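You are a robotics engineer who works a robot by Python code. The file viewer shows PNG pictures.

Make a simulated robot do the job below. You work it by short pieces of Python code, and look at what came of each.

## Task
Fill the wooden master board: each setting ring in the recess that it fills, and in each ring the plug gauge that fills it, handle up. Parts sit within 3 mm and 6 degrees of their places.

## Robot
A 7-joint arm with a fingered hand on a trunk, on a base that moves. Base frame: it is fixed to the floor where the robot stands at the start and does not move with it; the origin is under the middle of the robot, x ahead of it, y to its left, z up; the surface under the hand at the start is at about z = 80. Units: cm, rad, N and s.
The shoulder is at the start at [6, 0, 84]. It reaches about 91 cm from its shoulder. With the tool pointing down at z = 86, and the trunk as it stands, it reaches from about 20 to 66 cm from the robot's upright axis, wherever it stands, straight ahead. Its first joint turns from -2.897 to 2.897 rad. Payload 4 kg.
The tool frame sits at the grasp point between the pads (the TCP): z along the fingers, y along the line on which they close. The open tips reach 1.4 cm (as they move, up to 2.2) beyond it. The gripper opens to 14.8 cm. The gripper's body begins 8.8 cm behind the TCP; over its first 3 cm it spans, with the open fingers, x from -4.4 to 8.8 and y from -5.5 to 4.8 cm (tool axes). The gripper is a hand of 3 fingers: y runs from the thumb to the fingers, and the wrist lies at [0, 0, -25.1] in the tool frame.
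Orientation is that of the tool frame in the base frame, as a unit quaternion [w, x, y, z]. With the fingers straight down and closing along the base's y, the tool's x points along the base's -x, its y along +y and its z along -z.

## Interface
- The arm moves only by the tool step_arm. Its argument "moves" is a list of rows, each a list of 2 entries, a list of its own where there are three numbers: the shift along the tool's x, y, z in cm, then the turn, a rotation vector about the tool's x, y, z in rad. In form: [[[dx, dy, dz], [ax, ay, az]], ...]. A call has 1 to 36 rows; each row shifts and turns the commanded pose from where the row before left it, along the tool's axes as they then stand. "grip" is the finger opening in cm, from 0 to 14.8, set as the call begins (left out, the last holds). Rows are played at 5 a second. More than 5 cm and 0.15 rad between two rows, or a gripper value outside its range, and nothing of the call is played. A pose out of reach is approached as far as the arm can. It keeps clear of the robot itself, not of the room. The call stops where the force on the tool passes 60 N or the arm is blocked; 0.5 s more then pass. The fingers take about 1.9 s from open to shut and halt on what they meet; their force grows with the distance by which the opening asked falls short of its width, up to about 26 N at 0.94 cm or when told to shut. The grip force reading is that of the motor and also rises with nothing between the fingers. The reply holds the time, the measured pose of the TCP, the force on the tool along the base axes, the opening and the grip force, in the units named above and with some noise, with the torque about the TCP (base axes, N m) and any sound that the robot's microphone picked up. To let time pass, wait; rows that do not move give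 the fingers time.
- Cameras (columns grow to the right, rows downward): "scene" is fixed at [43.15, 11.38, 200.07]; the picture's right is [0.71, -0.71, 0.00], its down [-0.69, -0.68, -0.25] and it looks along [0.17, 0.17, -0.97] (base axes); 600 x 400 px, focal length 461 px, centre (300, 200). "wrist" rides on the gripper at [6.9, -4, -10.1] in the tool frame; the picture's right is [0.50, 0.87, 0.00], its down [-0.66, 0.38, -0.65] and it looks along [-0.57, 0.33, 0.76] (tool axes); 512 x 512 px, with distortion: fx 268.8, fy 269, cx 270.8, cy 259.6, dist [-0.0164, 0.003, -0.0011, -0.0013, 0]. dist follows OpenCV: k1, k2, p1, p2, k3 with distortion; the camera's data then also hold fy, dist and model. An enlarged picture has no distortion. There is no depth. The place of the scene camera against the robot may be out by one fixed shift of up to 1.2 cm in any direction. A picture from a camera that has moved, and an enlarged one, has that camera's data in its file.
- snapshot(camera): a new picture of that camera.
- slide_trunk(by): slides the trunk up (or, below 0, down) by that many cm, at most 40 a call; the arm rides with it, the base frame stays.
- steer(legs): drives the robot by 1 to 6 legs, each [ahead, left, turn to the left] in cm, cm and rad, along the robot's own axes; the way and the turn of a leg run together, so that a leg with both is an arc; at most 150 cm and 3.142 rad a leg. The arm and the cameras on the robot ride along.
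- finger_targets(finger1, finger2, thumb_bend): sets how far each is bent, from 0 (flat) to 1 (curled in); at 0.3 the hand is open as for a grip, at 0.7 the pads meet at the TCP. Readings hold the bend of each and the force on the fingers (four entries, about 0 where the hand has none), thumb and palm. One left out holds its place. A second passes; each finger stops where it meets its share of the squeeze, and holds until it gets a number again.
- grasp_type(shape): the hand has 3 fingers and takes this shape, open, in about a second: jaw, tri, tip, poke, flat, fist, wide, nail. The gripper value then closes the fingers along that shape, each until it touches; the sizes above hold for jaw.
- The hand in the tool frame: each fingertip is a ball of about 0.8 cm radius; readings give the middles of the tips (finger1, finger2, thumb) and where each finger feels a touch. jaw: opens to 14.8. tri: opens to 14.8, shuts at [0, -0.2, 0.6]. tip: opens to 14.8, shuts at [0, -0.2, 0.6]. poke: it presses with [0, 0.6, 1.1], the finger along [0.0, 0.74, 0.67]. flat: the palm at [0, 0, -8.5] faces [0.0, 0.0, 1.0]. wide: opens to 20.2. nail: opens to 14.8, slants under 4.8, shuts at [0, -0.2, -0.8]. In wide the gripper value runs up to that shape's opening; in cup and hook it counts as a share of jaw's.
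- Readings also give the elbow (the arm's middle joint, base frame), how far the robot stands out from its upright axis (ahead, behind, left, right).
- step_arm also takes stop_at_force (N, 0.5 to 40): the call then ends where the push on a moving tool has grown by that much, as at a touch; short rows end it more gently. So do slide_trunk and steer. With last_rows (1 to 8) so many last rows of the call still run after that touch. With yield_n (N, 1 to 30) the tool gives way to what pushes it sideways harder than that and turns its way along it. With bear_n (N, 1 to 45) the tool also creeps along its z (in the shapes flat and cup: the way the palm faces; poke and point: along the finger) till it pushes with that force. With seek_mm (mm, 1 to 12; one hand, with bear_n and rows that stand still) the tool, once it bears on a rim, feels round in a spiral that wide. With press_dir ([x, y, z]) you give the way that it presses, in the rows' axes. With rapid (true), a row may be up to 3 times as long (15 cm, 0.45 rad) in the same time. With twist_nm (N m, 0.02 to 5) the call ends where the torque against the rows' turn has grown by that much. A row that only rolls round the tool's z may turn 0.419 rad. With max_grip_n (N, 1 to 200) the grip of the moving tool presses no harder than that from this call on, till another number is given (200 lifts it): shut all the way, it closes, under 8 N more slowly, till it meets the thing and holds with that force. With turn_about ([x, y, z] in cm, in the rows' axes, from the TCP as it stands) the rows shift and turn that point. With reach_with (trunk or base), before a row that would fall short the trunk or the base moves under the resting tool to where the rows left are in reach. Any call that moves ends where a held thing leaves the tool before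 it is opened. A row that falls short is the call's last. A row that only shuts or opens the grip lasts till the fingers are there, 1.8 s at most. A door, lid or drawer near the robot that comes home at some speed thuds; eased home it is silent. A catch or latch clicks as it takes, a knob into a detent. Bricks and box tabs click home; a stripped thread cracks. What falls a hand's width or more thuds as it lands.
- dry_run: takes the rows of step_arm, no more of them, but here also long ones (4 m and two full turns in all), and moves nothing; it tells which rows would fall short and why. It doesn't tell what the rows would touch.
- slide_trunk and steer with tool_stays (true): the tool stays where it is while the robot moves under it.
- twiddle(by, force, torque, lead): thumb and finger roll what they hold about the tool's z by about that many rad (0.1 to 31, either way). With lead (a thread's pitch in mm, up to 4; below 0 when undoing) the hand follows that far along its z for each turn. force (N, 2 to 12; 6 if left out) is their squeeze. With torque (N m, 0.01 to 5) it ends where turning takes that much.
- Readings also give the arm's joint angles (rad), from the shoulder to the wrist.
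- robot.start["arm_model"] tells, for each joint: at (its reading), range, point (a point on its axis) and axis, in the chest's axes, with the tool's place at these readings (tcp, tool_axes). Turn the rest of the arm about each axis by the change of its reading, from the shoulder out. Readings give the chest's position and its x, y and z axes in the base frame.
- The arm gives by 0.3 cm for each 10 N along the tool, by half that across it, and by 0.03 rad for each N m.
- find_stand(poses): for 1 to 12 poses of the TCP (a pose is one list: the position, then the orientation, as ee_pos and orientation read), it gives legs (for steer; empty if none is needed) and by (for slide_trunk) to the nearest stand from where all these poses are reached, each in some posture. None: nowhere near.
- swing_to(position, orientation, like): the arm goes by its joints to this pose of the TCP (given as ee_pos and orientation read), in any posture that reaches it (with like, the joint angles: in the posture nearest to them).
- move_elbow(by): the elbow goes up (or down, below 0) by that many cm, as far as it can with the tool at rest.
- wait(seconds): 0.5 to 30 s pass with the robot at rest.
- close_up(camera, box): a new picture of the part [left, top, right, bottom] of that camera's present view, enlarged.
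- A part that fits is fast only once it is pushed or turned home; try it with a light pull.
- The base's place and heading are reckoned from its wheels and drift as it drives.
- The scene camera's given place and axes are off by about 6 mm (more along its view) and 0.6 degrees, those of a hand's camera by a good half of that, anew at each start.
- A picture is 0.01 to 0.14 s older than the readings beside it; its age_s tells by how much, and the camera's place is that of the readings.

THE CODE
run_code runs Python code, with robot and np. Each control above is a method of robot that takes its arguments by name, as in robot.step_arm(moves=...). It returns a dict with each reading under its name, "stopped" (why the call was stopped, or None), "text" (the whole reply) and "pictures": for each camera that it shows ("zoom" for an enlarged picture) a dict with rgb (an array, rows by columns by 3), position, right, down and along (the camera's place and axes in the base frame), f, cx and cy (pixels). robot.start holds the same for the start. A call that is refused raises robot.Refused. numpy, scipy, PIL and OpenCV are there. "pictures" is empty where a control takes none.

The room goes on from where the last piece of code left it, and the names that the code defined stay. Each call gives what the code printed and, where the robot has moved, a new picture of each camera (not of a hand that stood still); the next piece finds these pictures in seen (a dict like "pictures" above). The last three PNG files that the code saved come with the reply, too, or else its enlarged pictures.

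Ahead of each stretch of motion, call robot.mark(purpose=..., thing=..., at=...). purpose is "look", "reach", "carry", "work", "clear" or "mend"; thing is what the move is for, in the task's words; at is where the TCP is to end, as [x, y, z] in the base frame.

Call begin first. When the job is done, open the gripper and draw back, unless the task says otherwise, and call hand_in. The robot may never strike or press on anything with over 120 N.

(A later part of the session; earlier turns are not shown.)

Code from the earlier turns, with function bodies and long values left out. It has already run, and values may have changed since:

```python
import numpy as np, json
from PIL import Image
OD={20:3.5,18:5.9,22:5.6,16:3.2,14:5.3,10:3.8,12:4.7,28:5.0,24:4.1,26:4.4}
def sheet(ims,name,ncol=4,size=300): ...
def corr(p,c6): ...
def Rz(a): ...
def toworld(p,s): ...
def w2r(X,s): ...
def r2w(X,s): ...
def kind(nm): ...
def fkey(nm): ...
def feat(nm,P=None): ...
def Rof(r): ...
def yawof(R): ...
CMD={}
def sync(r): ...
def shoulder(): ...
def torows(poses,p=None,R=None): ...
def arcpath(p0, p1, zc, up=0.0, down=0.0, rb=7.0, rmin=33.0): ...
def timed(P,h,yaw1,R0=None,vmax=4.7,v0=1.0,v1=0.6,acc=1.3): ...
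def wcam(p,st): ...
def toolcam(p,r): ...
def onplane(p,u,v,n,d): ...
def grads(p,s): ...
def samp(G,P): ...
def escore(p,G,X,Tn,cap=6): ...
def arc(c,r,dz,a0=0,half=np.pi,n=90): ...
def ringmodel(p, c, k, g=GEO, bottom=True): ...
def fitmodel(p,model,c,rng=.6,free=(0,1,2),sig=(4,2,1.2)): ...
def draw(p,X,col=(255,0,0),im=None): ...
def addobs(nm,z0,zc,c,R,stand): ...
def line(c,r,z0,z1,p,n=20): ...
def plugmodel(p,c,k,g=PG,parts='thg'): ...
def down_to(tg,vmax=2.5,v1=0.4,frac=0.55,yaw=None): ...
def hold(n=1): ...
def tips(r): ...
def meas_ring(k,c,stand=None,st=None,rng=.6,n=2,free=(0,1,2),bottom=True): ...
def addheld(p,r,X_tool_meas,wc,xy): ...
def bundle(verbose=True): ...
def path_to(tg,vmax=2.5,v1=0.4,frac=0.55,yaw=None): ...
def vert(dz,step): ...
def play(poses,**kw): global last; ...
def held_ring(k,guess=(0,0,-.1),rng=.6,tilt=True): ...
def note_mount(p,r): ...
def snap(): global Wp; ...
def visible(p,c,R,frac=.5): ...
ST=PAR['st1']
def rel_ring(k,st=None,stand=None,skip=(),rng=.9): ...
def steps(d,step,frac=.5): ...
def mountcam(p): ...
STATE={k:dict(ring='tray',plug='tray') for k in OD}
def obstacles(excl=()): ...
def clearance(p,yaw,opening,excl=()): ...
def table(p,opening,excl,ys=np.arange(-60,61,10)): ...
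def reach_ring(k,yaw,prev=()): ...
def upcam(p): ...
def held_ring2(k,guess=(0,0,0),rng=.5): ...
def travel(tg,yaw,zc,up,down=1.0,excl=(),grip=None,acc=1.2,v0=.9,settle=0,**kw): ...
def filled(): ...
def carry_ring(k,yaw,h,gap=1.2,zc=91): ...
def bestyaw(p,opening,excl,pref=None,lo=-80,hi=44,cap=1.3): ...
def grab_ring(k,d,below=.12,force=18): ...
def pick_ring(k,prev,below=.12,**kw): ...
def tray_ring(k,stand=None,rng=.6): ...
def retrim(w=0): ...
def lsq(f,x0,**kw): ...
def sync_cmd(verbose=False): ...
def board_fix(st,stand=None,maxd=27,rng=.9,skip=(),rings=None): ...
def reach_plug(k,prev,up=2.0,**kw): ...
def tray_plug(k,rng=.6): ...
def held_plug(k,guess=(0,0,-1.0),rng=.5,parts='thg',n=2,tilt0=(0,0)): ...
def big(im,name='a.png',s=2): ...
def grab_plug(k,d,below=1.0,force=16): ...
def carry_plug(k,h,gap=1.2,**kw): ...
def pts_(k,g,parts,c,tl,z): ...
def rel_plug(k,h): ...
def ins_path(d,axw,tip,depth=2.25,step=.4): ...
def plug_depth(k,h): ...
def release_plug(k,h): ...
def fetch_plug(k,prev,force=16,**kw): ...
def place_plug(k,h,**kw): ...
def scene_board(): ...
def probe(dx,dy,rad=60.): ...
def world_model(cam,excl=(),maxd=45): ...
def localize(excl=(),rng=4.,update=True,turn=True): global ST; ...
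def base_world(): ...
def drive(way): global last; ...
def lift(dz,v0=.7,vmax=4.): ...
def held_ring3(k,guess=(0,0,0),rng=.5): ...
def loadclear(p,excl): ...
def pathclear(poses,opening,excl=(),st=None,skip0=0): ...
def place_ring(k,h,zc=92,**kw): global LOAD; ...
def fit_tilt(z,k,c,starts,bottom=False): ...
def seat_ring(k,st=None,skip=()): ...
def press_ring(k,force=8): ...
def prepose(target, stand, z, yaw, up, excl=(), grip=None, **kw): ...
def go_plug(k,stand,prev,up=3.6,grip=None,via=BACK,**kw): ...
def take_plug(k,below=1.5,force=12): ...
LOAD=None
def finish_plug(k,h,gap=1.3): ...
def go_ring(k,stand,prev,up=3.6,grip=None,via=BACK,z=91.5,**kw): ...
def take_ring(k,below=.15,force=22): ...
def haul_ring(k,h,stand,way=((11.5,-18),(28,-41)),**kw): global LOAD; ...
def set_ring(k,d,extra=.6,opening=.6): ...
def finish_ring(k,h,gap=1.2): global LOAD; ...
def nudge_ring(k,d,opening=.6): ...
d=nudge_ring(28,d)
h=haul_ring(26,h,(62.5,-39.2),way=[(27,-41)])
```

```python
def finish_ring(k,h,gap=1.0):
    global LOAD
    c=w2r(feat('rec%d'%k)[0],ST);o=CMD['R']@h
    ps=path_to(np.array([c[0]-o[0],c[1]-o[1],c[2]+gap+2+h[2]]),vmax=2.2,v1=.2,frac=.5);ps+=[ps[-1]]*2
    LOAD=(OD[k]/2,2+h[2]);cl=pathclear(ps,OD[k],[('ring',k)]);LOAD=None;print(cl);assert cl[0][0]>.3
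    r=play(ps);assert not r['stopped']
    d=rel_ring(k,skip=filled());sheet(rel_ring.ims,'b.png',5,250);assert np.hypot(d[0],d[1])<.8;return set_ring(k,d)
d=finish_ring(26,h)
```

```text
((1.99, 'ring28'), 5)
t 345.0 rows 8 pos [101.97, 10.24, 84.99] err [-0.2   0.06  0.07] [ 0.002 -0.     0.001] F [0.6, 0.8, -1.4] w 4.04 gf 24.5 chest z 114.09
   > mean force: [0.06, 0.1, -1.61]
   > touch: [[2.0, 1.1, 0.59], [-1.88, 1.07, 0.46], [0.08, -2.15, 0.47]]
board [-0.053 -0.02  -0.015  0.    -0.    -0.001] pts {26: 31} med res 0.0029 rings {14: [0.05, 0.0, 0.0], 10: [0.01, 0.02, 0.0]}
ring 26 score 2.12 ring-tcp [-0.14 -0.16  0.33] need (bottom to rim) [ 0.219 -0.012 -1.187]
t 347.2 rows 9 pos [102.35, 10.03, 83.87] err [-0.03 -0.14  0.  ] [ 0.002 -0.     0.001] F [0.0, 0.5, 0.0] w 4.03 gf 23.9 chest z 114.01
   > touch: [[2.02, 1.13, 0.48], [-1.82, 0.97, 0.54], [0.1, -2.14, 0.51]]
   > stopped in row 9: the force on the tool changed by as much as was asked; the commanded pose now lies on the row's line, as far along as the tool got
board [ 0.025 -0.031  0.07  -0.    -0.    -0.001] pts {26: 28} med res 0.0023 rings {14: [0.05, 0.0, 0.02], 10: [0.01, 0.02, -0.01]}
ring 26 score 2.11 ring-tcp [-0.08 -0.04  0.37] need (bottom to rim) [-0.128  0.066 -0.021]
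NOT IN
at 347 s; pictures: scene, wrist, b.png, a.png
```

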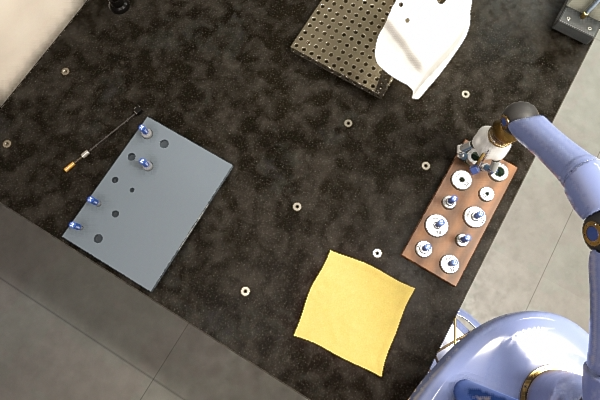

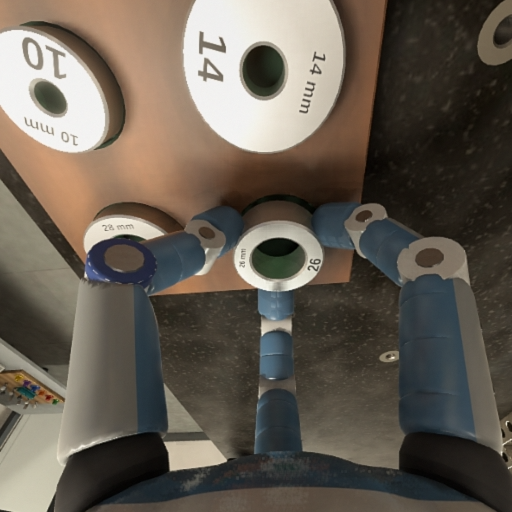

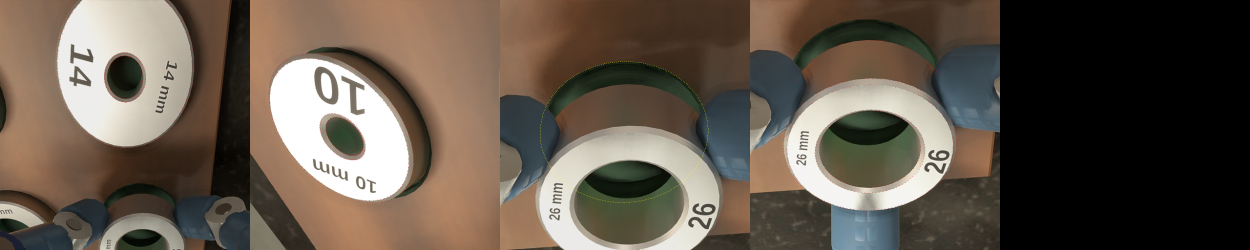

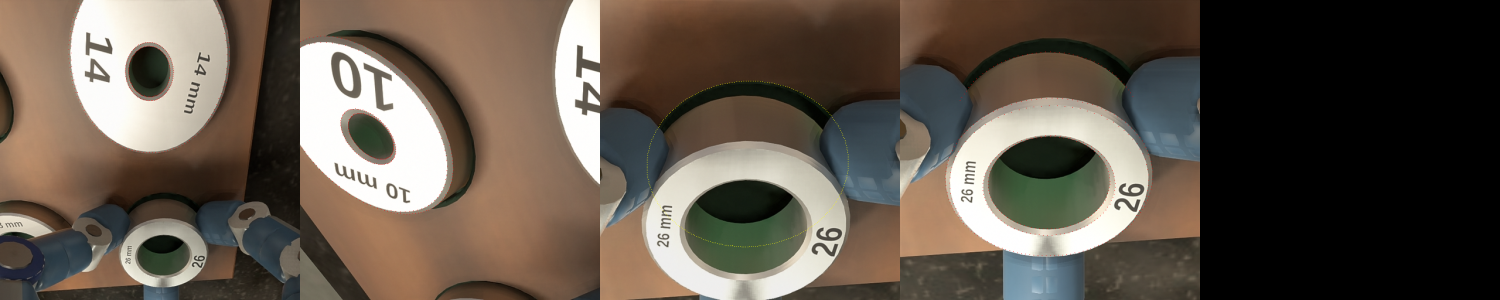

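```python
def nudge_ring(k,d,opening=.6):
    p=CMD['p']+[d[0]*.85,d[1]*.85,.03];n=int(np.ceil((.65-d[2])/.14));ps=[(p,CMD['R'].copy())]*2+[(p-[0,0,.14*(i+1)],CMD['R'].copy()) for i in range(n)]
    r=play(ps,stop_at_force=6);d=rel_ring(k,skip=filled())
    if not(np.hypot(d[0],d[1])<.1 and d[2]>.15):
        print('NOT IN');sheet(rel_ring.ims,'a.png',5,300);return d
    robot.mark(purpose='clear',thing='setting ring %d'%k,at=[float(v) for v in CMD['p']])
    r=play(hold(1),grip=OD[k]+opening)
    STATE[k]['ring']='tray';d,im=seat_ring(k,skip=filled());Image.fromarray(im).save('a.png')
    if d[2]<1.2: STATE[k]['ring']='board'
    else: print('NOT SEATED')
    return d
d=nudge_ring(26,d)
```

```text
t 348.9 rows 7 pos [102.2, 10.16, 83.68] err [-0.08 -0.07  0.  ] [ 0.002 -0.     0.001] F [-0.7, -1.3, -0.2] w 4.03 gf 24.4 chest z 114.01
   > touch: [[1.95, 1.05, 0.49], [-1.77, 1.0, 0.55], [0.12, -2.15, 0.5]]
   > stopped in row 6: the force on the tool changed by as much as was asked; the commanded pose now lies on the row's line, as far along as the tool got
board [-0.102 -0.05  -0.037  0.    -0.    -0.001] pts {26: 17} med res 0.0027 rings {14: [0.05, 0.0, 0.0], 10: [0.01, 0.03, 0.0]}
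ring 26 score 2.18 ring-tcp [-0.18 -0.1   0.21] need (bottom to rim) [-0.016 -0.024  0.218]
t 350.9 rows 1 pos [102.35, 10.25, 83.57] err [ 0.07  0.02 -0.11] [ 0.002 -0.     0.001] F [-0.5, -0.4, 3.4] w 4.91 gf 0.0 chest z 114.02
   > mean force: [-0.38, -0.21, 1.08]
   > touch: [[2.69, 1.68, 1.35], [-2.76, 1.14, 1.39], [0.02, -3.32, 1.37]]
board [-0.033  0.022 -0.019 -0.    -0.     0.001] pts {} med res None rings {14: [0.0, -0.01, 0.02], 10: [-0.0, 0.01, -0.02]}
ring 26 top centre minus recess centre [ 0.074 -0.047  1.113] normal [0.    0.002 1.   ] score 2.25
at 351 s; pictures: scene, wrist, a.png
```

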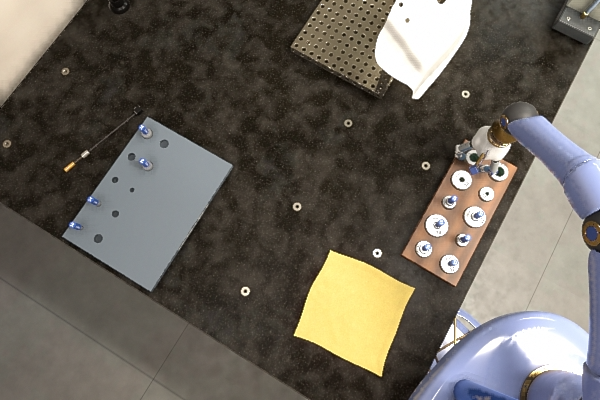

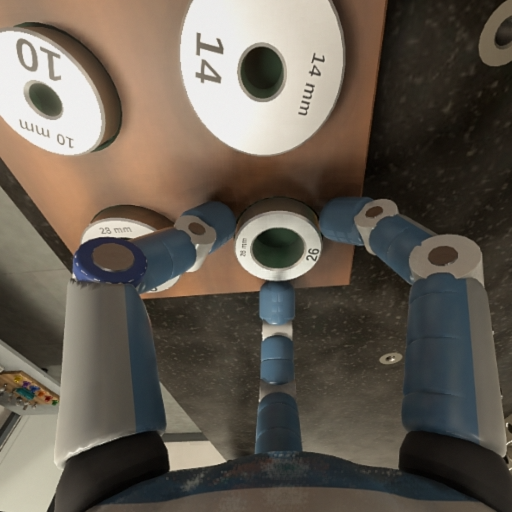

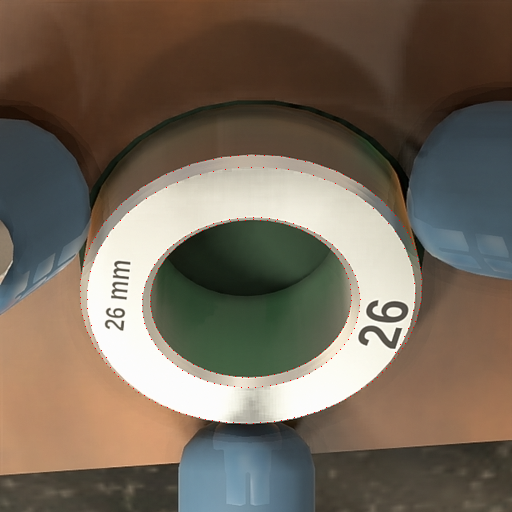

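```python
def take_plug(k,below=1.25,force=14):
    c1,d=tray_plug(k);d=d+CMD['R']@np.array([.08,.14,0])
    ps=path_to(CMD['p']+d-[0,0,below],vmax=2.2,v1=.2,frac=.4);print(pathclear(ps[2:],2.9,[('plug',k)]));r=play(ps,grip=2.9)
    snap();h,ax,s=held_plug(k,guess=(0,0,-below));assert np.hypot(*h[:2])<.55 and abs(h[2]+below)<.5
    r=play(hold(1),grip=0,max_grip_n=force)
    if r['grasp_force']<.7*force: r=play(hold(2))
    tips(r);snap();h,ax,s=held_plug(k,h,parts='th');Image.fromarray(held_plug.im).save('a.png');return h
go_plug(26,(12,13.5),[('ring',26)],up=4.5,via=[(28,-41.3),(11.5,-17)])
h=take_plug(26)
```

```text
yaw -18 (4.8, 'plug28')
cmd sync [-0.06  0.02 -0.12] [-0.0002  0.0004 -0.0001]
path clearance ((1.64, 'ring28'), 0) | every row is in reach
t 353.1 rows 8 pos [88.79, 17.68, 92.06] err [0.08 0.03 0.06] [-0.003 -0.004 -0.004] F [0.8, -0.3, 0.1] w 4.89 gf 0.0 chest z 114.01
legs [[-34.5, -2.3, 0.0], [-16.7, 24.1, 0.0], [0.2, 30.5, 0.0]] took 7.4 stopped None odo base [13.4 13.2] -0.012 tcp [37.85, 67.77, 92.07] w 4.89 gf 0.0 F [0.4, -1.0, 0.0]
cmd sync [ 0.03 -0.05  0.07] [-0.0001  0.001   0.0026]
localize shift [ 0.523 -0.496  0.01  -0.033] score 559 others [169, 153, 151] n 375
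ST [ 3.075 -0.773 -0.053] base in world [12.4 14.1] heading -0.022
plug 26 seen-model [-0.01 -0.02  0.03] score 1.52 camera [-1.45  0.05 -5.77] model [-1.37  0.11 -5.79]
((4.79, 'plug28'), 3)
t 362.2 rows 6 pos [36.51, 67.83, 84.91] err [ 0.07 -0.13 -0.19] [-0.003 -0.004 -0.003] F [-0.7, -0.2, -0.4] w 2.76 gf 0.0 chest z 114.09
held plug 26 top in tool [ 0.041 -0.078 -1.395] axis [-0.003  0.007  1.   ] score 1.61
t 364.0 rows 1 pos [36.65, 67.92, 84.89] err [ 0.21 -0.04 -0.21] [-0.003 -0.004 -0.001] F [0.3, -0.1, -0.4] w 1.07 gf 10.1 chest z 114.09
   > mean force: [-0.14, 0.1, 0.16]
   > touch: [[0.75, 0.38, 0.53], [-0.52, 0.44, 0.64], [-0.02, -0.77, 0.58]]
tips [[1.23, 0.72, 0.61], [-1.12, 0.61, 0.59], [-0.04, -1.32, 0.59]] centre [0.085 0.017] dia 1.09 forces [9.8, 8.8, 0.0, 0.0, 8.7, 0.0]
held plug 26 top in tool [-0.097 -0.126 -1.438] axis [0.001 0.012 1.   ] score 1.31
at 364 s; pictures: scene, wrist, a.png
```

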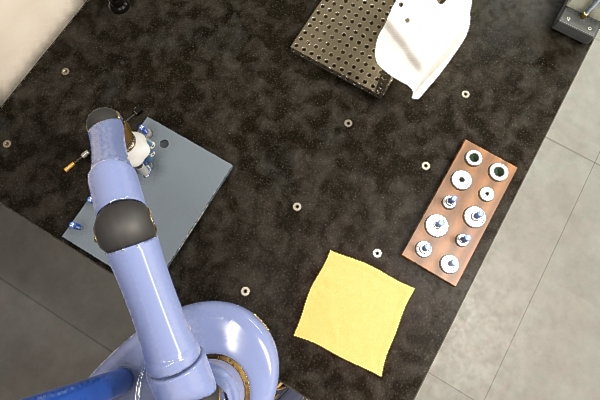

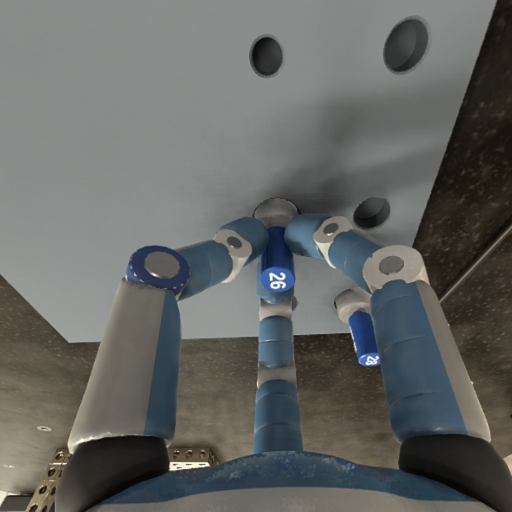

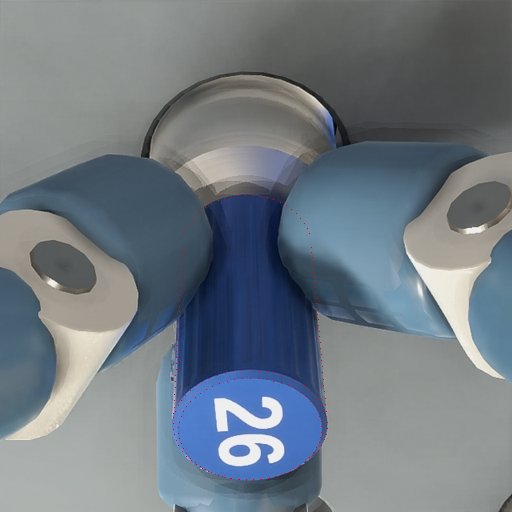

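```python
def haul_plug(k,h,stand,way=((11.5,-17),(27,-41)),**kw):
    global LOAD
    y=bestyaw(np.r_[feat('rec%d'%k)[0][:2],86.],2.9,[('plug',k),('ring',k)],**kw);c=feat('rec%d'%k)[0]
    robot.mark(purpose='carry',thing='plug gauge %d'%k,at=[float(v) for v in w2r(np.r_[c[:2],86.],ST)])
    LOAD=(max(k/20,.8),6+h[2]);r=prepose(c,stand,94.5,y,5.5,excl=[('plug',k)],acc=.6,v0=.45);LOAD=None;tips(r);assert not r['stopped']
    snap();h,ax,s=held_plug(k,h,parts='thb');assert h[2]<-.3
    for w in list(way)+[stand]:
        r=drive([w]);c_=tips(r);snap();h,ax,s=held_plug(k,h,parts='thb')
        assert not r['stopped'] and h[2]<-.2 and s>.9 and np.hypot(*c_)<.5
    localize(excl=[('plug',k)]);Image.fromarray(localize.im).save('a.png');return h
h=haul_plug(26,h,(62,-39.2))
```

```text
yaw -16 (2.75, 'ring28')
path clearance ((5.19, 'plug28'), 0) | every row is in reach
t 366.8 rows 12 pos [51.99, 59.97, 94.62] err [0.09 0.09 0.12] [0.    0.002 0.004] F [-0.5, 1.1, -1.1] w 1.15 gf 14.3 chest z 114.09
   > touch: [[0.74, 0.49, 0.62], [-0.59, 0.48, 0.63], [0.04, -0.76, 0.54]]
tips [[1.23, 0.72, 0.61], [-1.12, 0.61, 0.59], [0.01, -1.37, 0.5]] centre [ 0.087 -0.014] dia 1.12 forces [14.0, 13.2, 0.0, 0.0, 12.0, 0.0]
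held plug 26 top in tool [-0.026 -0.095 -1.536] axis [-0.007 -0.01   1.   ] score 1.39
legs [[-0.5, -31.0, 0.022]] took 2.4 stopped None odo base [ 11.5 -16.5] 0.005 tcp [51.39, 30.3, 94.55] w 1.14 gf 14.4 F [0.3, 0.1, -1.1]
   > touch: [[0.73, 0.5, 0.51], [-0.56, 0.34, 0.64], [0.01, -0.72, 0.5]]
cmd sync [ 0.04 -0.04 -0.  ] [-0.0011 -0.0017 -0.0013]
tips [[1.23, 0.72, 0.61], [-1.12, 0.61, 0.59], [0.01, -1.37, 0.5]] centre [ 0.087 -0.014] dia 1.12 forces [14.1, 13.6, 0.0, 0.0, 11.4, 0.1]
held plug 26 top in tool [-0.033 -0.086 -1.539] axis [-0.007 -0.012  1.   ] score 1.34
legs [[15.4, -24.6, 0.0]] took 2.2 stopped None odo base [ 27.1 -41. ] 0.001 tcp [68.3, 7.03, 94.51] w 1.14 gf 14.4 F [-0.5, 0.1, -1.8]
   > touch: [[0.7, 0.47, 0.56], [-0.6, 0.38, 0.62], [-0.02, -0.65, 0.53]]
cmd sync [0.03 0.04 0.04] [-0.0011 -0.0017 -0.0003]
tips [[1.23, 0.72, 0.61], [-1.12, 0.61, 0.59], [0.01, -1.37, 0.5]] centre [ 0.087 -0.014] dia 1.12 forces [14.6, 13.6, 0.0, 0.0, 11.0, 0.0]
held plug 26 top in tool [-0.028 -0.08  -1.546] axis [-0.007 -0.011  1.   ] score 1.32
legs [[34.9, 1.8, 0.0]] took 3.1 stopped None odo base [ 60.7 -38.7] 0.003 tcp [101.8, 10.71, 94.53] w 1.14 gf 13.9 F [-0.4, -0.3, -0.6]
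   > touch: [[0.74, 0.56, 0.63], [-0.69, 0.38, 0.59], [0.04, -0.75, 0.44]]
cmd sync [-0.09  0.    0.02] [-0.001 -0.001 -0.001]
tips [[1.23, 0.72, 0.61], [-1.12, 0.61, 0.59], [0.01, -1.37, 0.5]] centre [ 0.087 -0.014] dia 1.12 forces [14.6, 13.6, 0.0, 0.0, 11.0, 0.0]
held plug 26 top in tool [-0.019 -0.081 -1.553] axis [-0.008 -0.011  1.   ] score 1.3
localize shift [-1.071  0.937  0.001 -0.015] score 936 others [385, 385, 208] n 696
ST [ 4.167 -1.669 -0.054] base in world [ 61.8 -39.6] heading 0.002
at 374 s; pictures: scene, wrist, a.png
```

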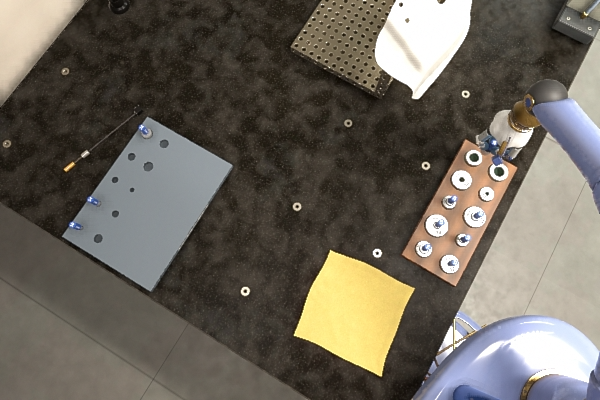

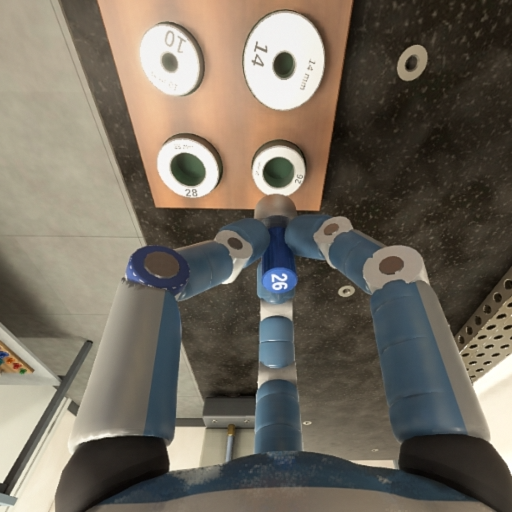

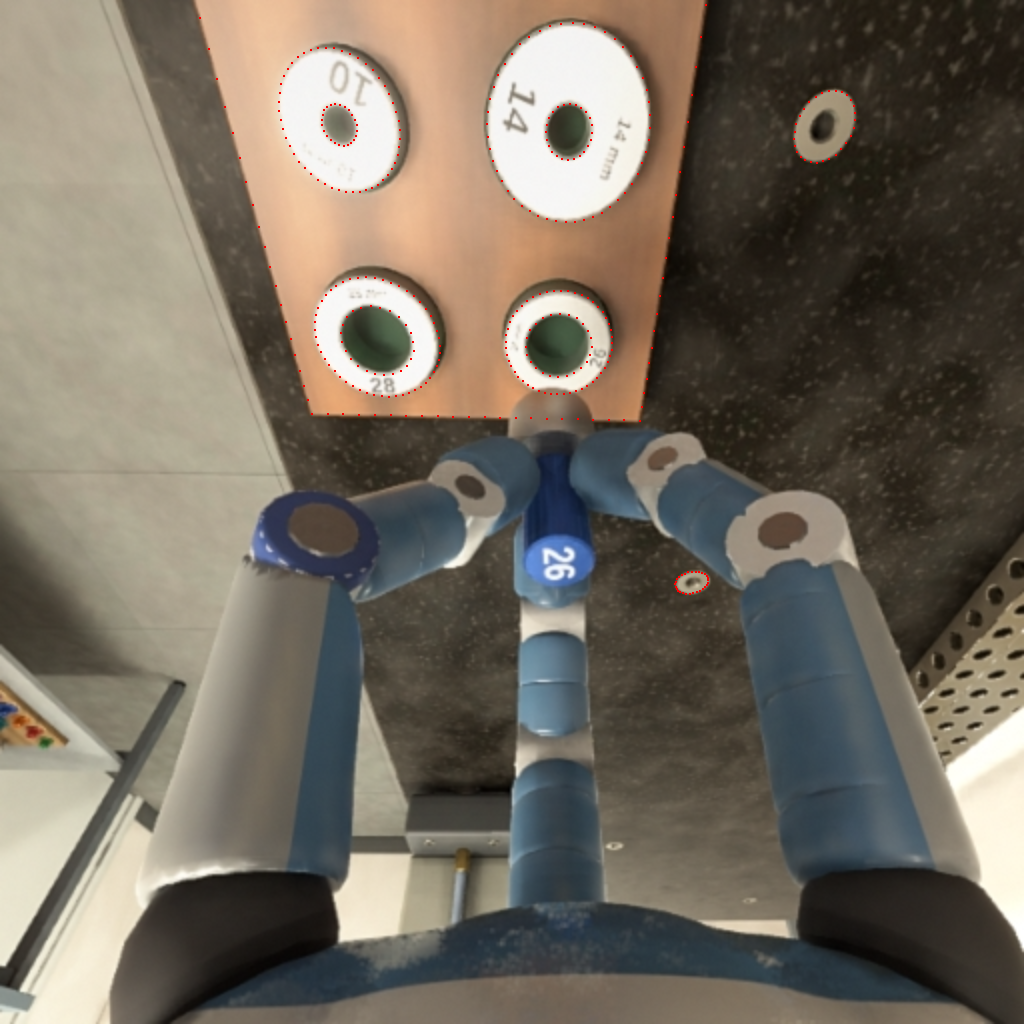

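```python
def finish_plug(k,h,gap=1.2):
    c=w2r(feat('rec%d'%k)[0],ST);snap();h,ax,s=held_plug(k,h,parts='thb');o=CMD['R']@(h+ax*6)
    ps=path_to(np.array([c[0]-o[0],c[1]-o[1],c[2]+1.09+gap-o[2]]),vmax=2.2,v1=.2,frac=.6);ps+=[ps[-1]]
    print(pathclear(ps,1.3,[('plug',k),('ring',k)]));r=play(ps);assert not r['stopped']
    d,axw,h,tip=rel_plug(k,h);big(np.hstack(rel_plug.ims),'b.png',s=1.2)
    d[:2]+=np.clip(.4*(np.array(r['ee_pos'])-CMD['p'])[:2],-.08,.08)
    assert np.hypot(*d[:2])<.6 and -2<d[2]<-.6 and np.hypot(*axw[:2])<.09
    z_0=CMD['p'][2];r=play(ins_path(d,axw,tip),stop_at_force=5);dep=z_0-CMD['p'][2]+d[2];print('depth',round(dep,2))
    if dep>1.7: release_plug(k,h)
    else: print('NOT DOWN')
    return h
h=finish_plug(26,h)
```

```text
held plug 26 top in tool [-0.024 -0.078 -1.549] axis [-0.008 -0.011  1.   ] score 1.29
((5.32, 'ring28'), 4)
t 375.8 rows 6 pos [102.18, 11.4, 89.02] err [0.1  0.11 0.13] [0.    0.002 0.001] F [0.5, -0.2, -0.3] w 1.14 gf 13.7 chest z 114.11
   > touch: [[0.64, 0.49, 0.6], [-0.62, 0.43, 0.57], [0.02, -0.7, 0.43]]
held plug 26 top in tool [-0.029 -0.073 -1.539] axis [-0.006 -0.012  1.   ] score 1.29
ring seen-model [-0.01  0.03 -0.16] score 1.39 need (tip to ring top) [-0.022 -0.052 -1.286] plug axis [ 0.004 -0.011 -1.   ]
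t 377.9 rows 9 pos [102.08, 11.31, 85.53] err [-0.02  0.03  0.18] [0.002 0.002 0.001] F [0.4, -1.3, 1.6] w 1.14 gf 14.1 chest z 114.12
   > touch: [[0.7, 0.56, 0.58], [-0.55, 0.52, 0.55], [0.0, -0.62, 0.48]]
depth 2.25
t 379.0 rows 1 pos [102.02, 11.18, 85.47] err [-0.08 -0.1   0.12] [0.002 0.002 0.001] F [0.3, 0.4, 0.3] w 2.7 gf 0.0 chest z 114.11
   > mean force: [0.29, -0.56, 0.87]
held plug 26 top in tool [-0.068 -0.17  -1.679] axis [-0.008  0.005  1.   ] score 1.8
plug top minus ring top [0.002 0.027 3.997] axis [ 0.009  0.003 -1.   ] ring score 1.01 ring seen-model [ 0.   -0.04 -0.  ]
at 379 s; pictures: scene, wrist, b.png, a.png
```

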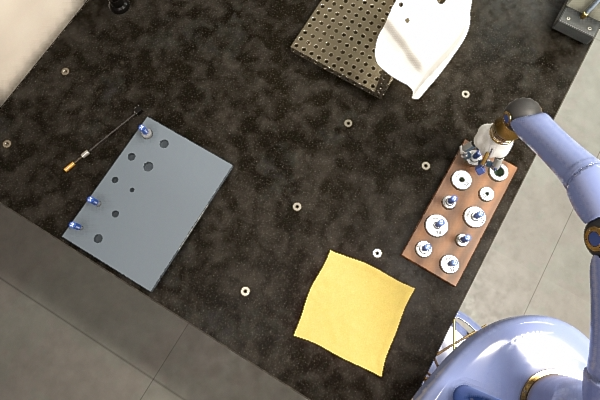

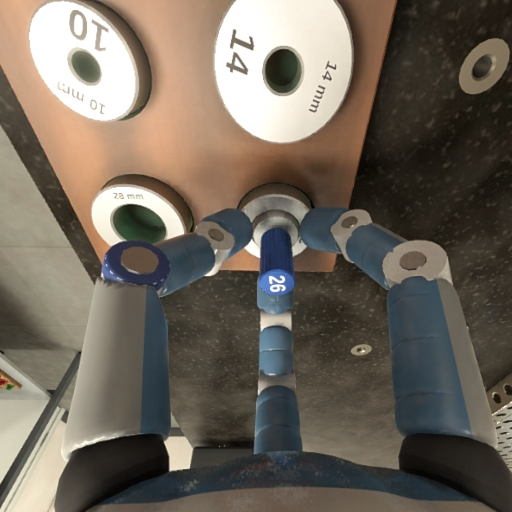

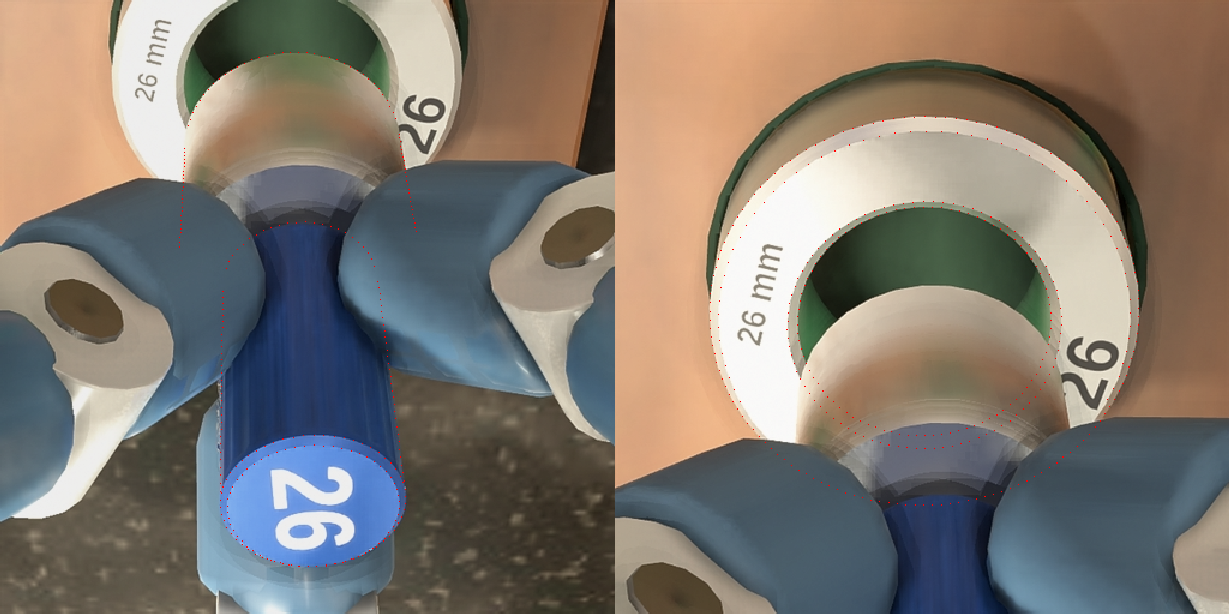

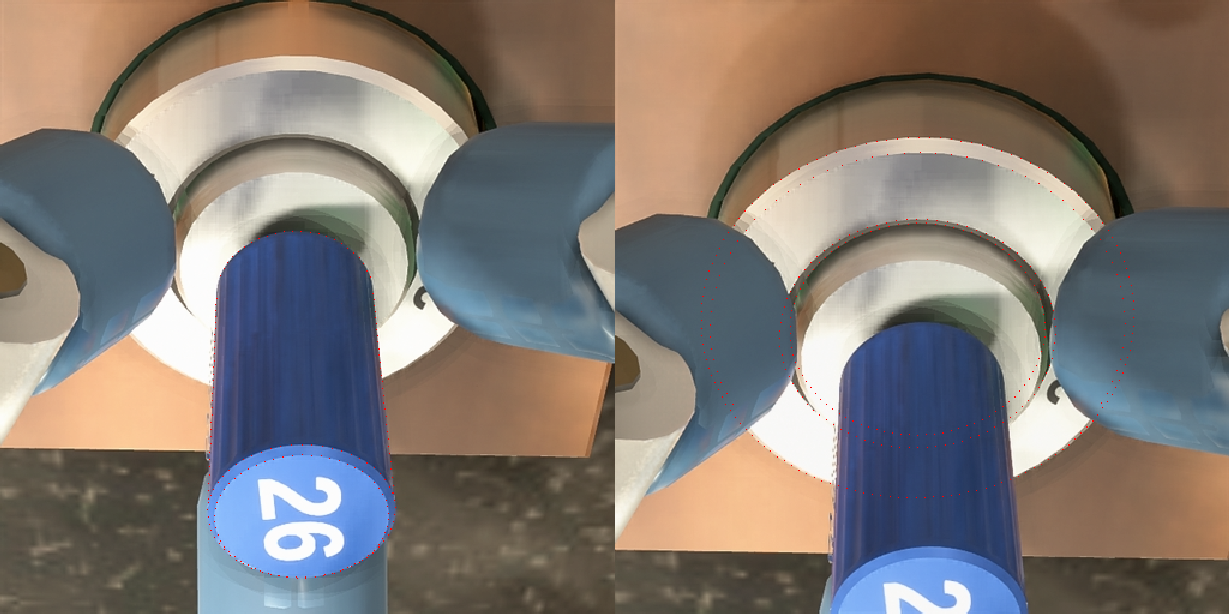

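```python
go_plug(28,(13,23.5),[('plug',26)],up=4.3,via=[(28,-41.3),(11.3,-17)])
h=take_plug(28)
```

```text
yaw -12 (18.61, 'plug14')
path clearance ((1.16, 'ring26'), 0) | every row is in reach
t 380.9 rows 7 pos [93.06, 15.69, 92.01] err [ 0.04 -0.14  0.01] [-0.    -0.002 -0.007] F [-0.9, -0.5, 0.0] w 2.73 gf 0.1 chest z 114.11
legs [[-33.7, -1.6, 0.0], [-16.7, 24.3, 0.0], [1.8, 40.5, 0.0]] took 7.8 stopped None odo base [13. 21.] 0.01 tcp [40.36, 74.37, 91.89] w 2.73 gf 0.0 F [0.4, 0.2, 0.4]
cmd sync [-0.06 -0.11 -0.08] [-0.0001 -0.0007 -0.0017]
localize shift [ 0.142 -1.418  0.009 -0.061] score 410 others [163, 160, 129] n 301
ST [ 3.626 -0.404 -0.063] base in world [12.4 22.7] heading 0.001
plug 28 seen-model [ 0.   -0.01 -0.07] score 1.7 camera [ 0.79  0.51 -5.61] model [ 0.84  0.56 -5.46]
((18.57, 'plug14'), 3)
t 390.2 rows 6 pos [41.18, 75.03, 85.02] err [0.13 0.08 0.  ] [0.    0.    0.002] F [-0.9, -0.1, -0.2] w 2.73 gf 0.0 chest z 114.02
held plug 28 top in tool [ 0.078 -0.247 -1.268] axis [-0.006  0.007  1.   ] score 1.88
t 391.3 rows 1 pos [41.17, 75.04, 84.98] err [ 0.12  0.09 -0.04] [0.    0.    0.002] F [0.3, -0.1, 0.9] w 0.97 gf 9.7 chest z 114.02
   > mean force: [0.25, 0.04, 0.3]
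   > touch: [[0.78, 0.45, 0.7], [-0.64, 0.33, 0.55], [0.17, -0.73, 0.64]]
t 391.9 rows 2 pos [41.19, 74.94, 84.92] err [ 0.14 -0.01 -0.1 ] [0.    0.    0.002] F [-1.0, -0.8, 0.5] w 0.92 gf 9.9 chest z 114.02
   > mean force: [-0.02, -0.62, -0.2]
   > touch: [[0.85, 0.52, 0.6], [-0.66, 0.26, 0.57], [0.04, -0.76, 0.61]]
tips [[1.28, 0.74, 0.59], [-1.04, 0.59, 0.62], [-0.07, -1.35, 0.59]] centre [ 0.164 -0.02 ] dia 1.1 forces [10.0, 8.8, 0.0, 0.1, 10.8, 0.0]
held plug 28 top in tool [ 0.023 -0.117 -1.329] axis [-0.005 -0.004  1.   ] score 1.46
at 392 s; pictures: scene, wrist, a.png
```

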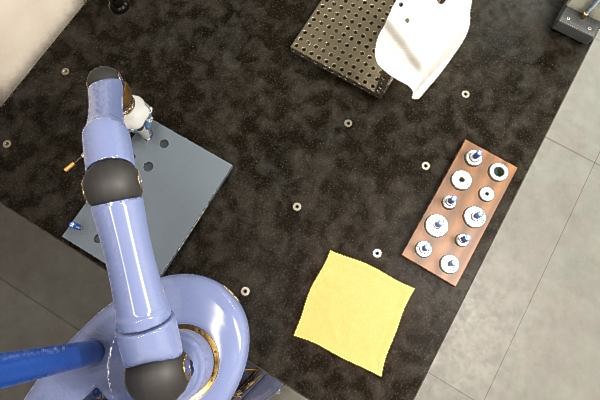

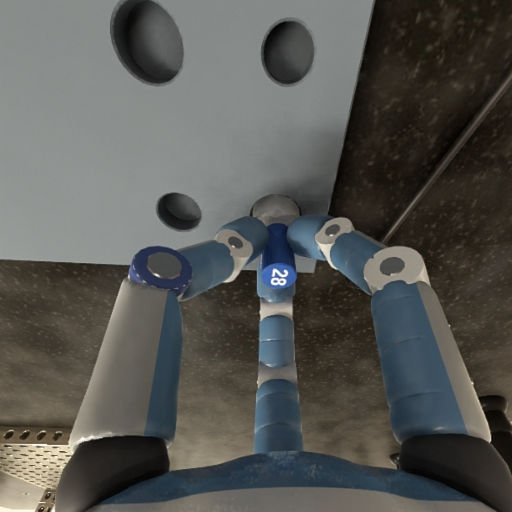

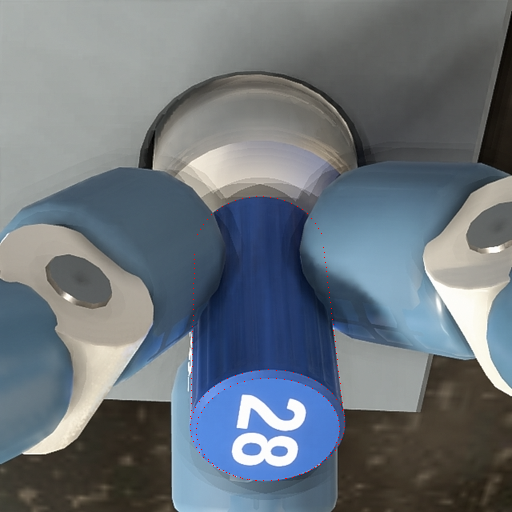

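```python
h=haul_plug(28,h,(58.5,-40.3))
h=finish_plug(28,h)
```

```text
yaw -8 (3.09, 'plug26')
path clearance ((18.65, 'plug14'), 0) | every row is in reach
t 394.8 rows 12 pos [55.1, 63.25, 94.41] err [ 0.01  0.05 -0.09] [-0.004  0.002 -0.004] F [0.0, -1.1, -0.7] w 0.92 gf 14.2 chest z 114.02
   > touch: [[0.78, 0.46, 0.58], [-0.62, 0.3, 0.65], [0.09, -0.89, 0.57]]
tips [[1.13, 0.65, 0.6], [-1.04, 0.59, 0.62], [-0.07, -1.35, 0.59]] centre [ 0.064 -0.07 ] dia 0.97 forces [14.1, 11.6, 0.0, 0.0, 14.8, 0.1]
held plug 28 top in tool [ 0.121 -0.203 -1.365] axis [-0.033  0.017  0.999] score 1.36
legs [[-0.9, -39.7, 0.0]] took 2.8 stopped None odo base [ 11.7 -17. ] 0.014 tcp [56.6, 24.22, 94.47] w 0.77 gf 14.3 F [0.2, -0.1, -1.3]
   > touch: [[0.8, 0.3, 0.71], [-0.57, 0.31, 0.64], [0.12, -0.84, 0.64]]
cmd sync [-0.04  0.02 -0.04] [-0.0013  0.0005  0.0005]
tips [[1.2, 0.63, 0.66], [-0.96, 0.45, 0.6], [-0.01, -1.27, 0.77]] centre [ 0.169 -0.049] dia 0.87 forces [14.0, 11.1, 0.0, 0.1, 15.4, 0.0]
held plug 28 top in tool [ 0.142 -0.249 -1.361] axis [-0.038  0.028  0.999] score 1.34
legs [[15.0, -24.2, 0.0]] took 2.7 stopped None odo base [ 27.3 -40.9] 0.014 tcp [73.06, 1.31, 94.42] w 0.86 gf 13.6 F [0.2, 0.9, -1.1]
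   > touch: [[0.8, 0.38, 0.63], [-0.66, 0.32, 0.63], [0.11, -0.74, 0.6]]
cmd sync [ 0.13 -0.01 -0.01] [-0.0013  0.0005  0.001 ]
tips [[1.2, 0.63, 0.66], [-0.96, 0.45, 0.6], [0.08, -1.26, 0.61]] centre [ 0.168 -0.035] dia 0.86 forces [14.3, 11.0, 0.0, 0.0, 15.9, 0.1]
held plug 28 top in tool [ 0.116 -0.224 -1.347] axis [-0.035  0.021  0.999] score 1.41
legs [[31.2, 0.1, 0.0]] took 3.5 stopped None odo base [ 57.5 -40.4] 0.014 tcp [103.68, 3.71, 94.45] w 0.86 gf 14.2 F [-0.2, 0.9, -1.2]
   > touch: [[0.81, 0.44, 0.62], [-0.64, 0.27, 0.63], [0.14, -0.79, 0.61]]
tips [[1.2, 0.63, 0.66], [-0.98, 0.63, 0.6], [0.08, -1.26, 0.61]] centre [ 0.11  -0.001] dia 0.92 forces [14.2, 10.6, 0.1, 0.0, 15.8, 0.0]
held plug 28 top in tool [ 0.121 -0.223 -1.356] axis [-0.036  0.019  0.999] score 1.29
localize shift [-0.389  1.279  0.002 -0.129] score 895 others [245, 227, 225] n 739
ST [ 4.074 -1.595 -0.065] base in world [ 57.8 -41.6] heading 0.012
held plug 28 top in tool [ 0.126 -0.224 -1.361] axis [-0.036  0.019  0.999] score 1.29
((4.39, 'plug26'), 4)
t 405.5 rows 6 pos [104.56, 4.61, 89.07] err [ 0.01  0.01 -0.  ] [-0.004  0.     0.   ] F [0.8, 0.1, -1.3] w 0.86 gf 13.7 chest z 114.09
   > touch: [[0.84, 0.35, 0.62], [-0.65, 0.37, 0.57], [0.18, -0.76, 0.59]]
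held plug 28 top in tool [ 0.119 -0.218 -1.351] axis [-0.035  0.018  0.999] score 1.39
ring seen-model [-0.11 -0.05 -0.06] score 1.34 need (tip to ring top) [-0.003 -0.054 -1.233] plug axis [ 0.034  0.012 -0.999]
t 408.3 rows 9 pos [104.52, 4.42, 85.73] err [-0.16 -0.18  0.  ] [-0.001  0.001  0.   ] F [-0.3, 0.4, 1.3] w 0.86 gf 13.6 chest z 114.09
   > touch: [[0.79, 0.32, 0.6], [-0.63, 0.34, 0.59], [0.07, -0.78, 0.61]]
   > stopped in row 9: the force on the tool changed by as much as was asked; the commanded pose now lies on the row's line, as far along as the tool got
depth 2.11
t 409.6 rows 1 pos [104.51, 4.43, 85.68] err [-0.17 -0.17 -0.05] [-0.001  0.001  0.   ] F [0.4, 0.6, -1.0] w 2.91 gf 0.1 chest z 114.09
   > mean force: [-0.06, 0.01, 0.6]
held plug 28 top in tool [ 0.068 -0.202 -1.421] axis [-0.032  0.02   0.999] score 1.87
plug top minus ring top [ 0.017 -0.038  3.992] axis [ 0.008  0.005 -1.   ] ring score 1.0 ring seen-model [-0.21 -0.16  0.  ]
at 410 s; pictures: scene, wrist, b.png, a.png
```

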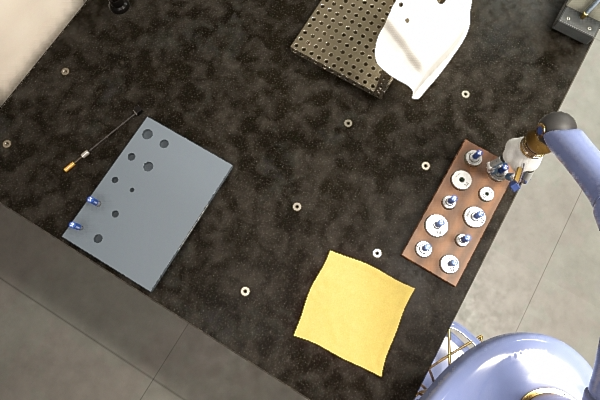

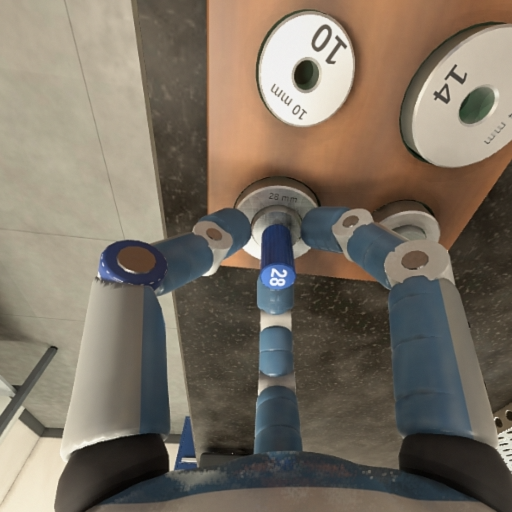

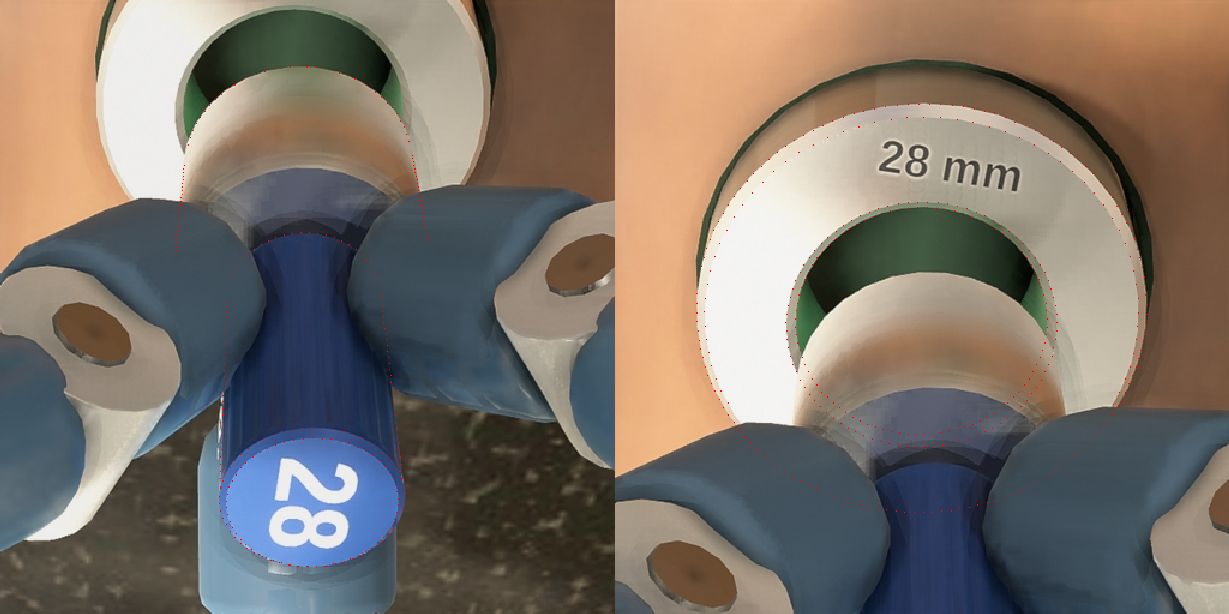

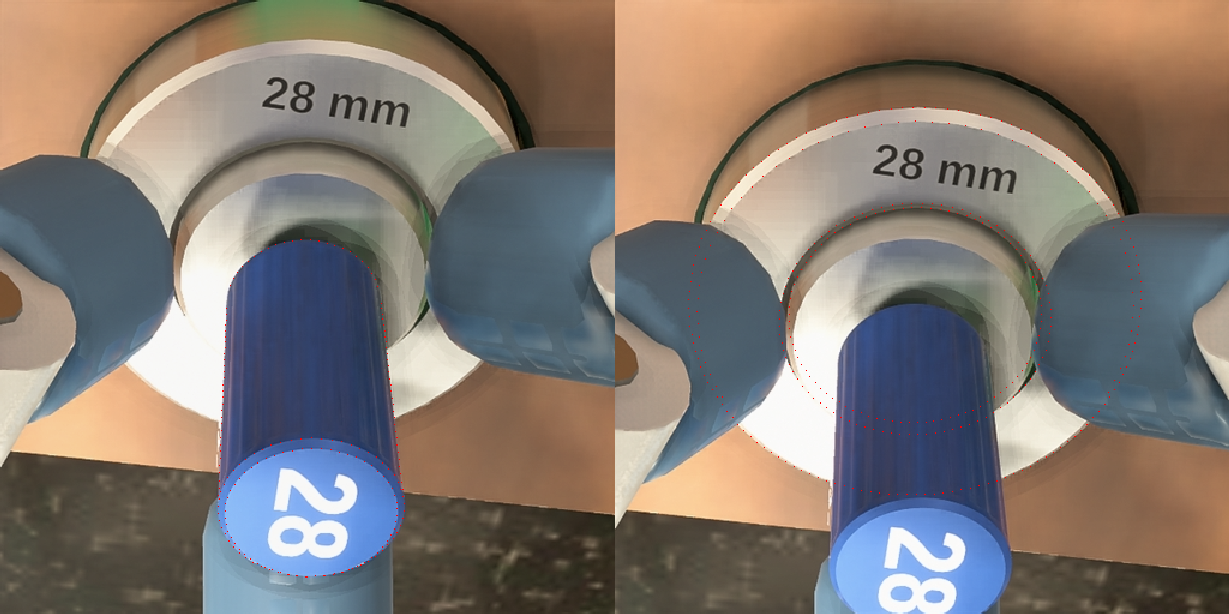

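```python
go_plug(14,(11.8,10.5),[('plug',28)],up=4.2,via=[(28,-41.3),(11.5,-17)])
h=take_plug(14)
```

```text
yaw -4 (3.92, 'plug10')
path clearance ((1.56, 'ring28'), 0) | every row is in reach
t 412.7 rows 13 pos [68.0, 19.88, 92.29] err [-0.09  0.08  0.29] [-0.    -0.002 -0.001] F [0.1, 0.4, -0.1] w 2.91 gf 0.1 chest z 114.09
legs [[-29.8, 0.6, 0.0], [-16.2, 24.5, 0.0], [0.6, 27.5, 0.0]] took 7.3 stopped None odo base [11.5  9.6] 0.012 tcp [18.65, 67.48, 92.14] w 2.91 gf 0.0 F [0.4, 0.4, 0.4]
cmd sync [-0.08  0.03 -0.04] [ 0.001  -0.0017 -0.0007]
localize shift [-0.797 -1.066  0.01  -0.15 ] score 778 others [297, 232, 222] n 513
ST [ 4.462 -0.939 -0.076] base in world [11.7 10.8] heading 0.001
plug 14 seen-model [ 0.02 -0.01 -0.14] score 1.53 camera [-0.56  0.16 -5.97] model [-0.5   0.12 -5.75]
((4.03, 'plug10'), 3)
t 421.4 rows 6 pos [18.03, 67.77, 85.07] err [ 0.07 -0.02  0.09] [0.    0.    0.001] F [0.4, 0.1, -0.6] w 2.91 gf 0.0 chest z 114.04
held plug 14 top in tool [-0.148  0.014 -1.223] axis [-0.003  0.005  1.   ] score 1.79
t 422.9 rows 1 pos [18.04, 67.78, 85.02] err [ 0.08 -0.01  0.04] [ 0.002 -0.     0.001] F [-0.1, -0.5, -0.7] w 1.24 gf 14.2 chest z 114.05
   > mean force: [-0.16, 0.24, 0.3]
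   > touch: [[0.61, 0.32, 0.55], [-0.81, 0.44, 0.48], [0.01, -0.69, 0.53]]
tips [[1.15, 0.65, 0.53], [-1.24, 0.66, 0.52], [0.0, -1.25, 0.43]] centre [-0.047  0.077] dia 1.06 forces [13.3, 12.9, 0.1, 0.0, 12.7, 0.0]
held plug 14 top in tool [-0.15  -0.153 -1.501] axis [0.026 0.011 1.   ] score 1.3
at 423 s; pictures: scene, wrist, a.png
```

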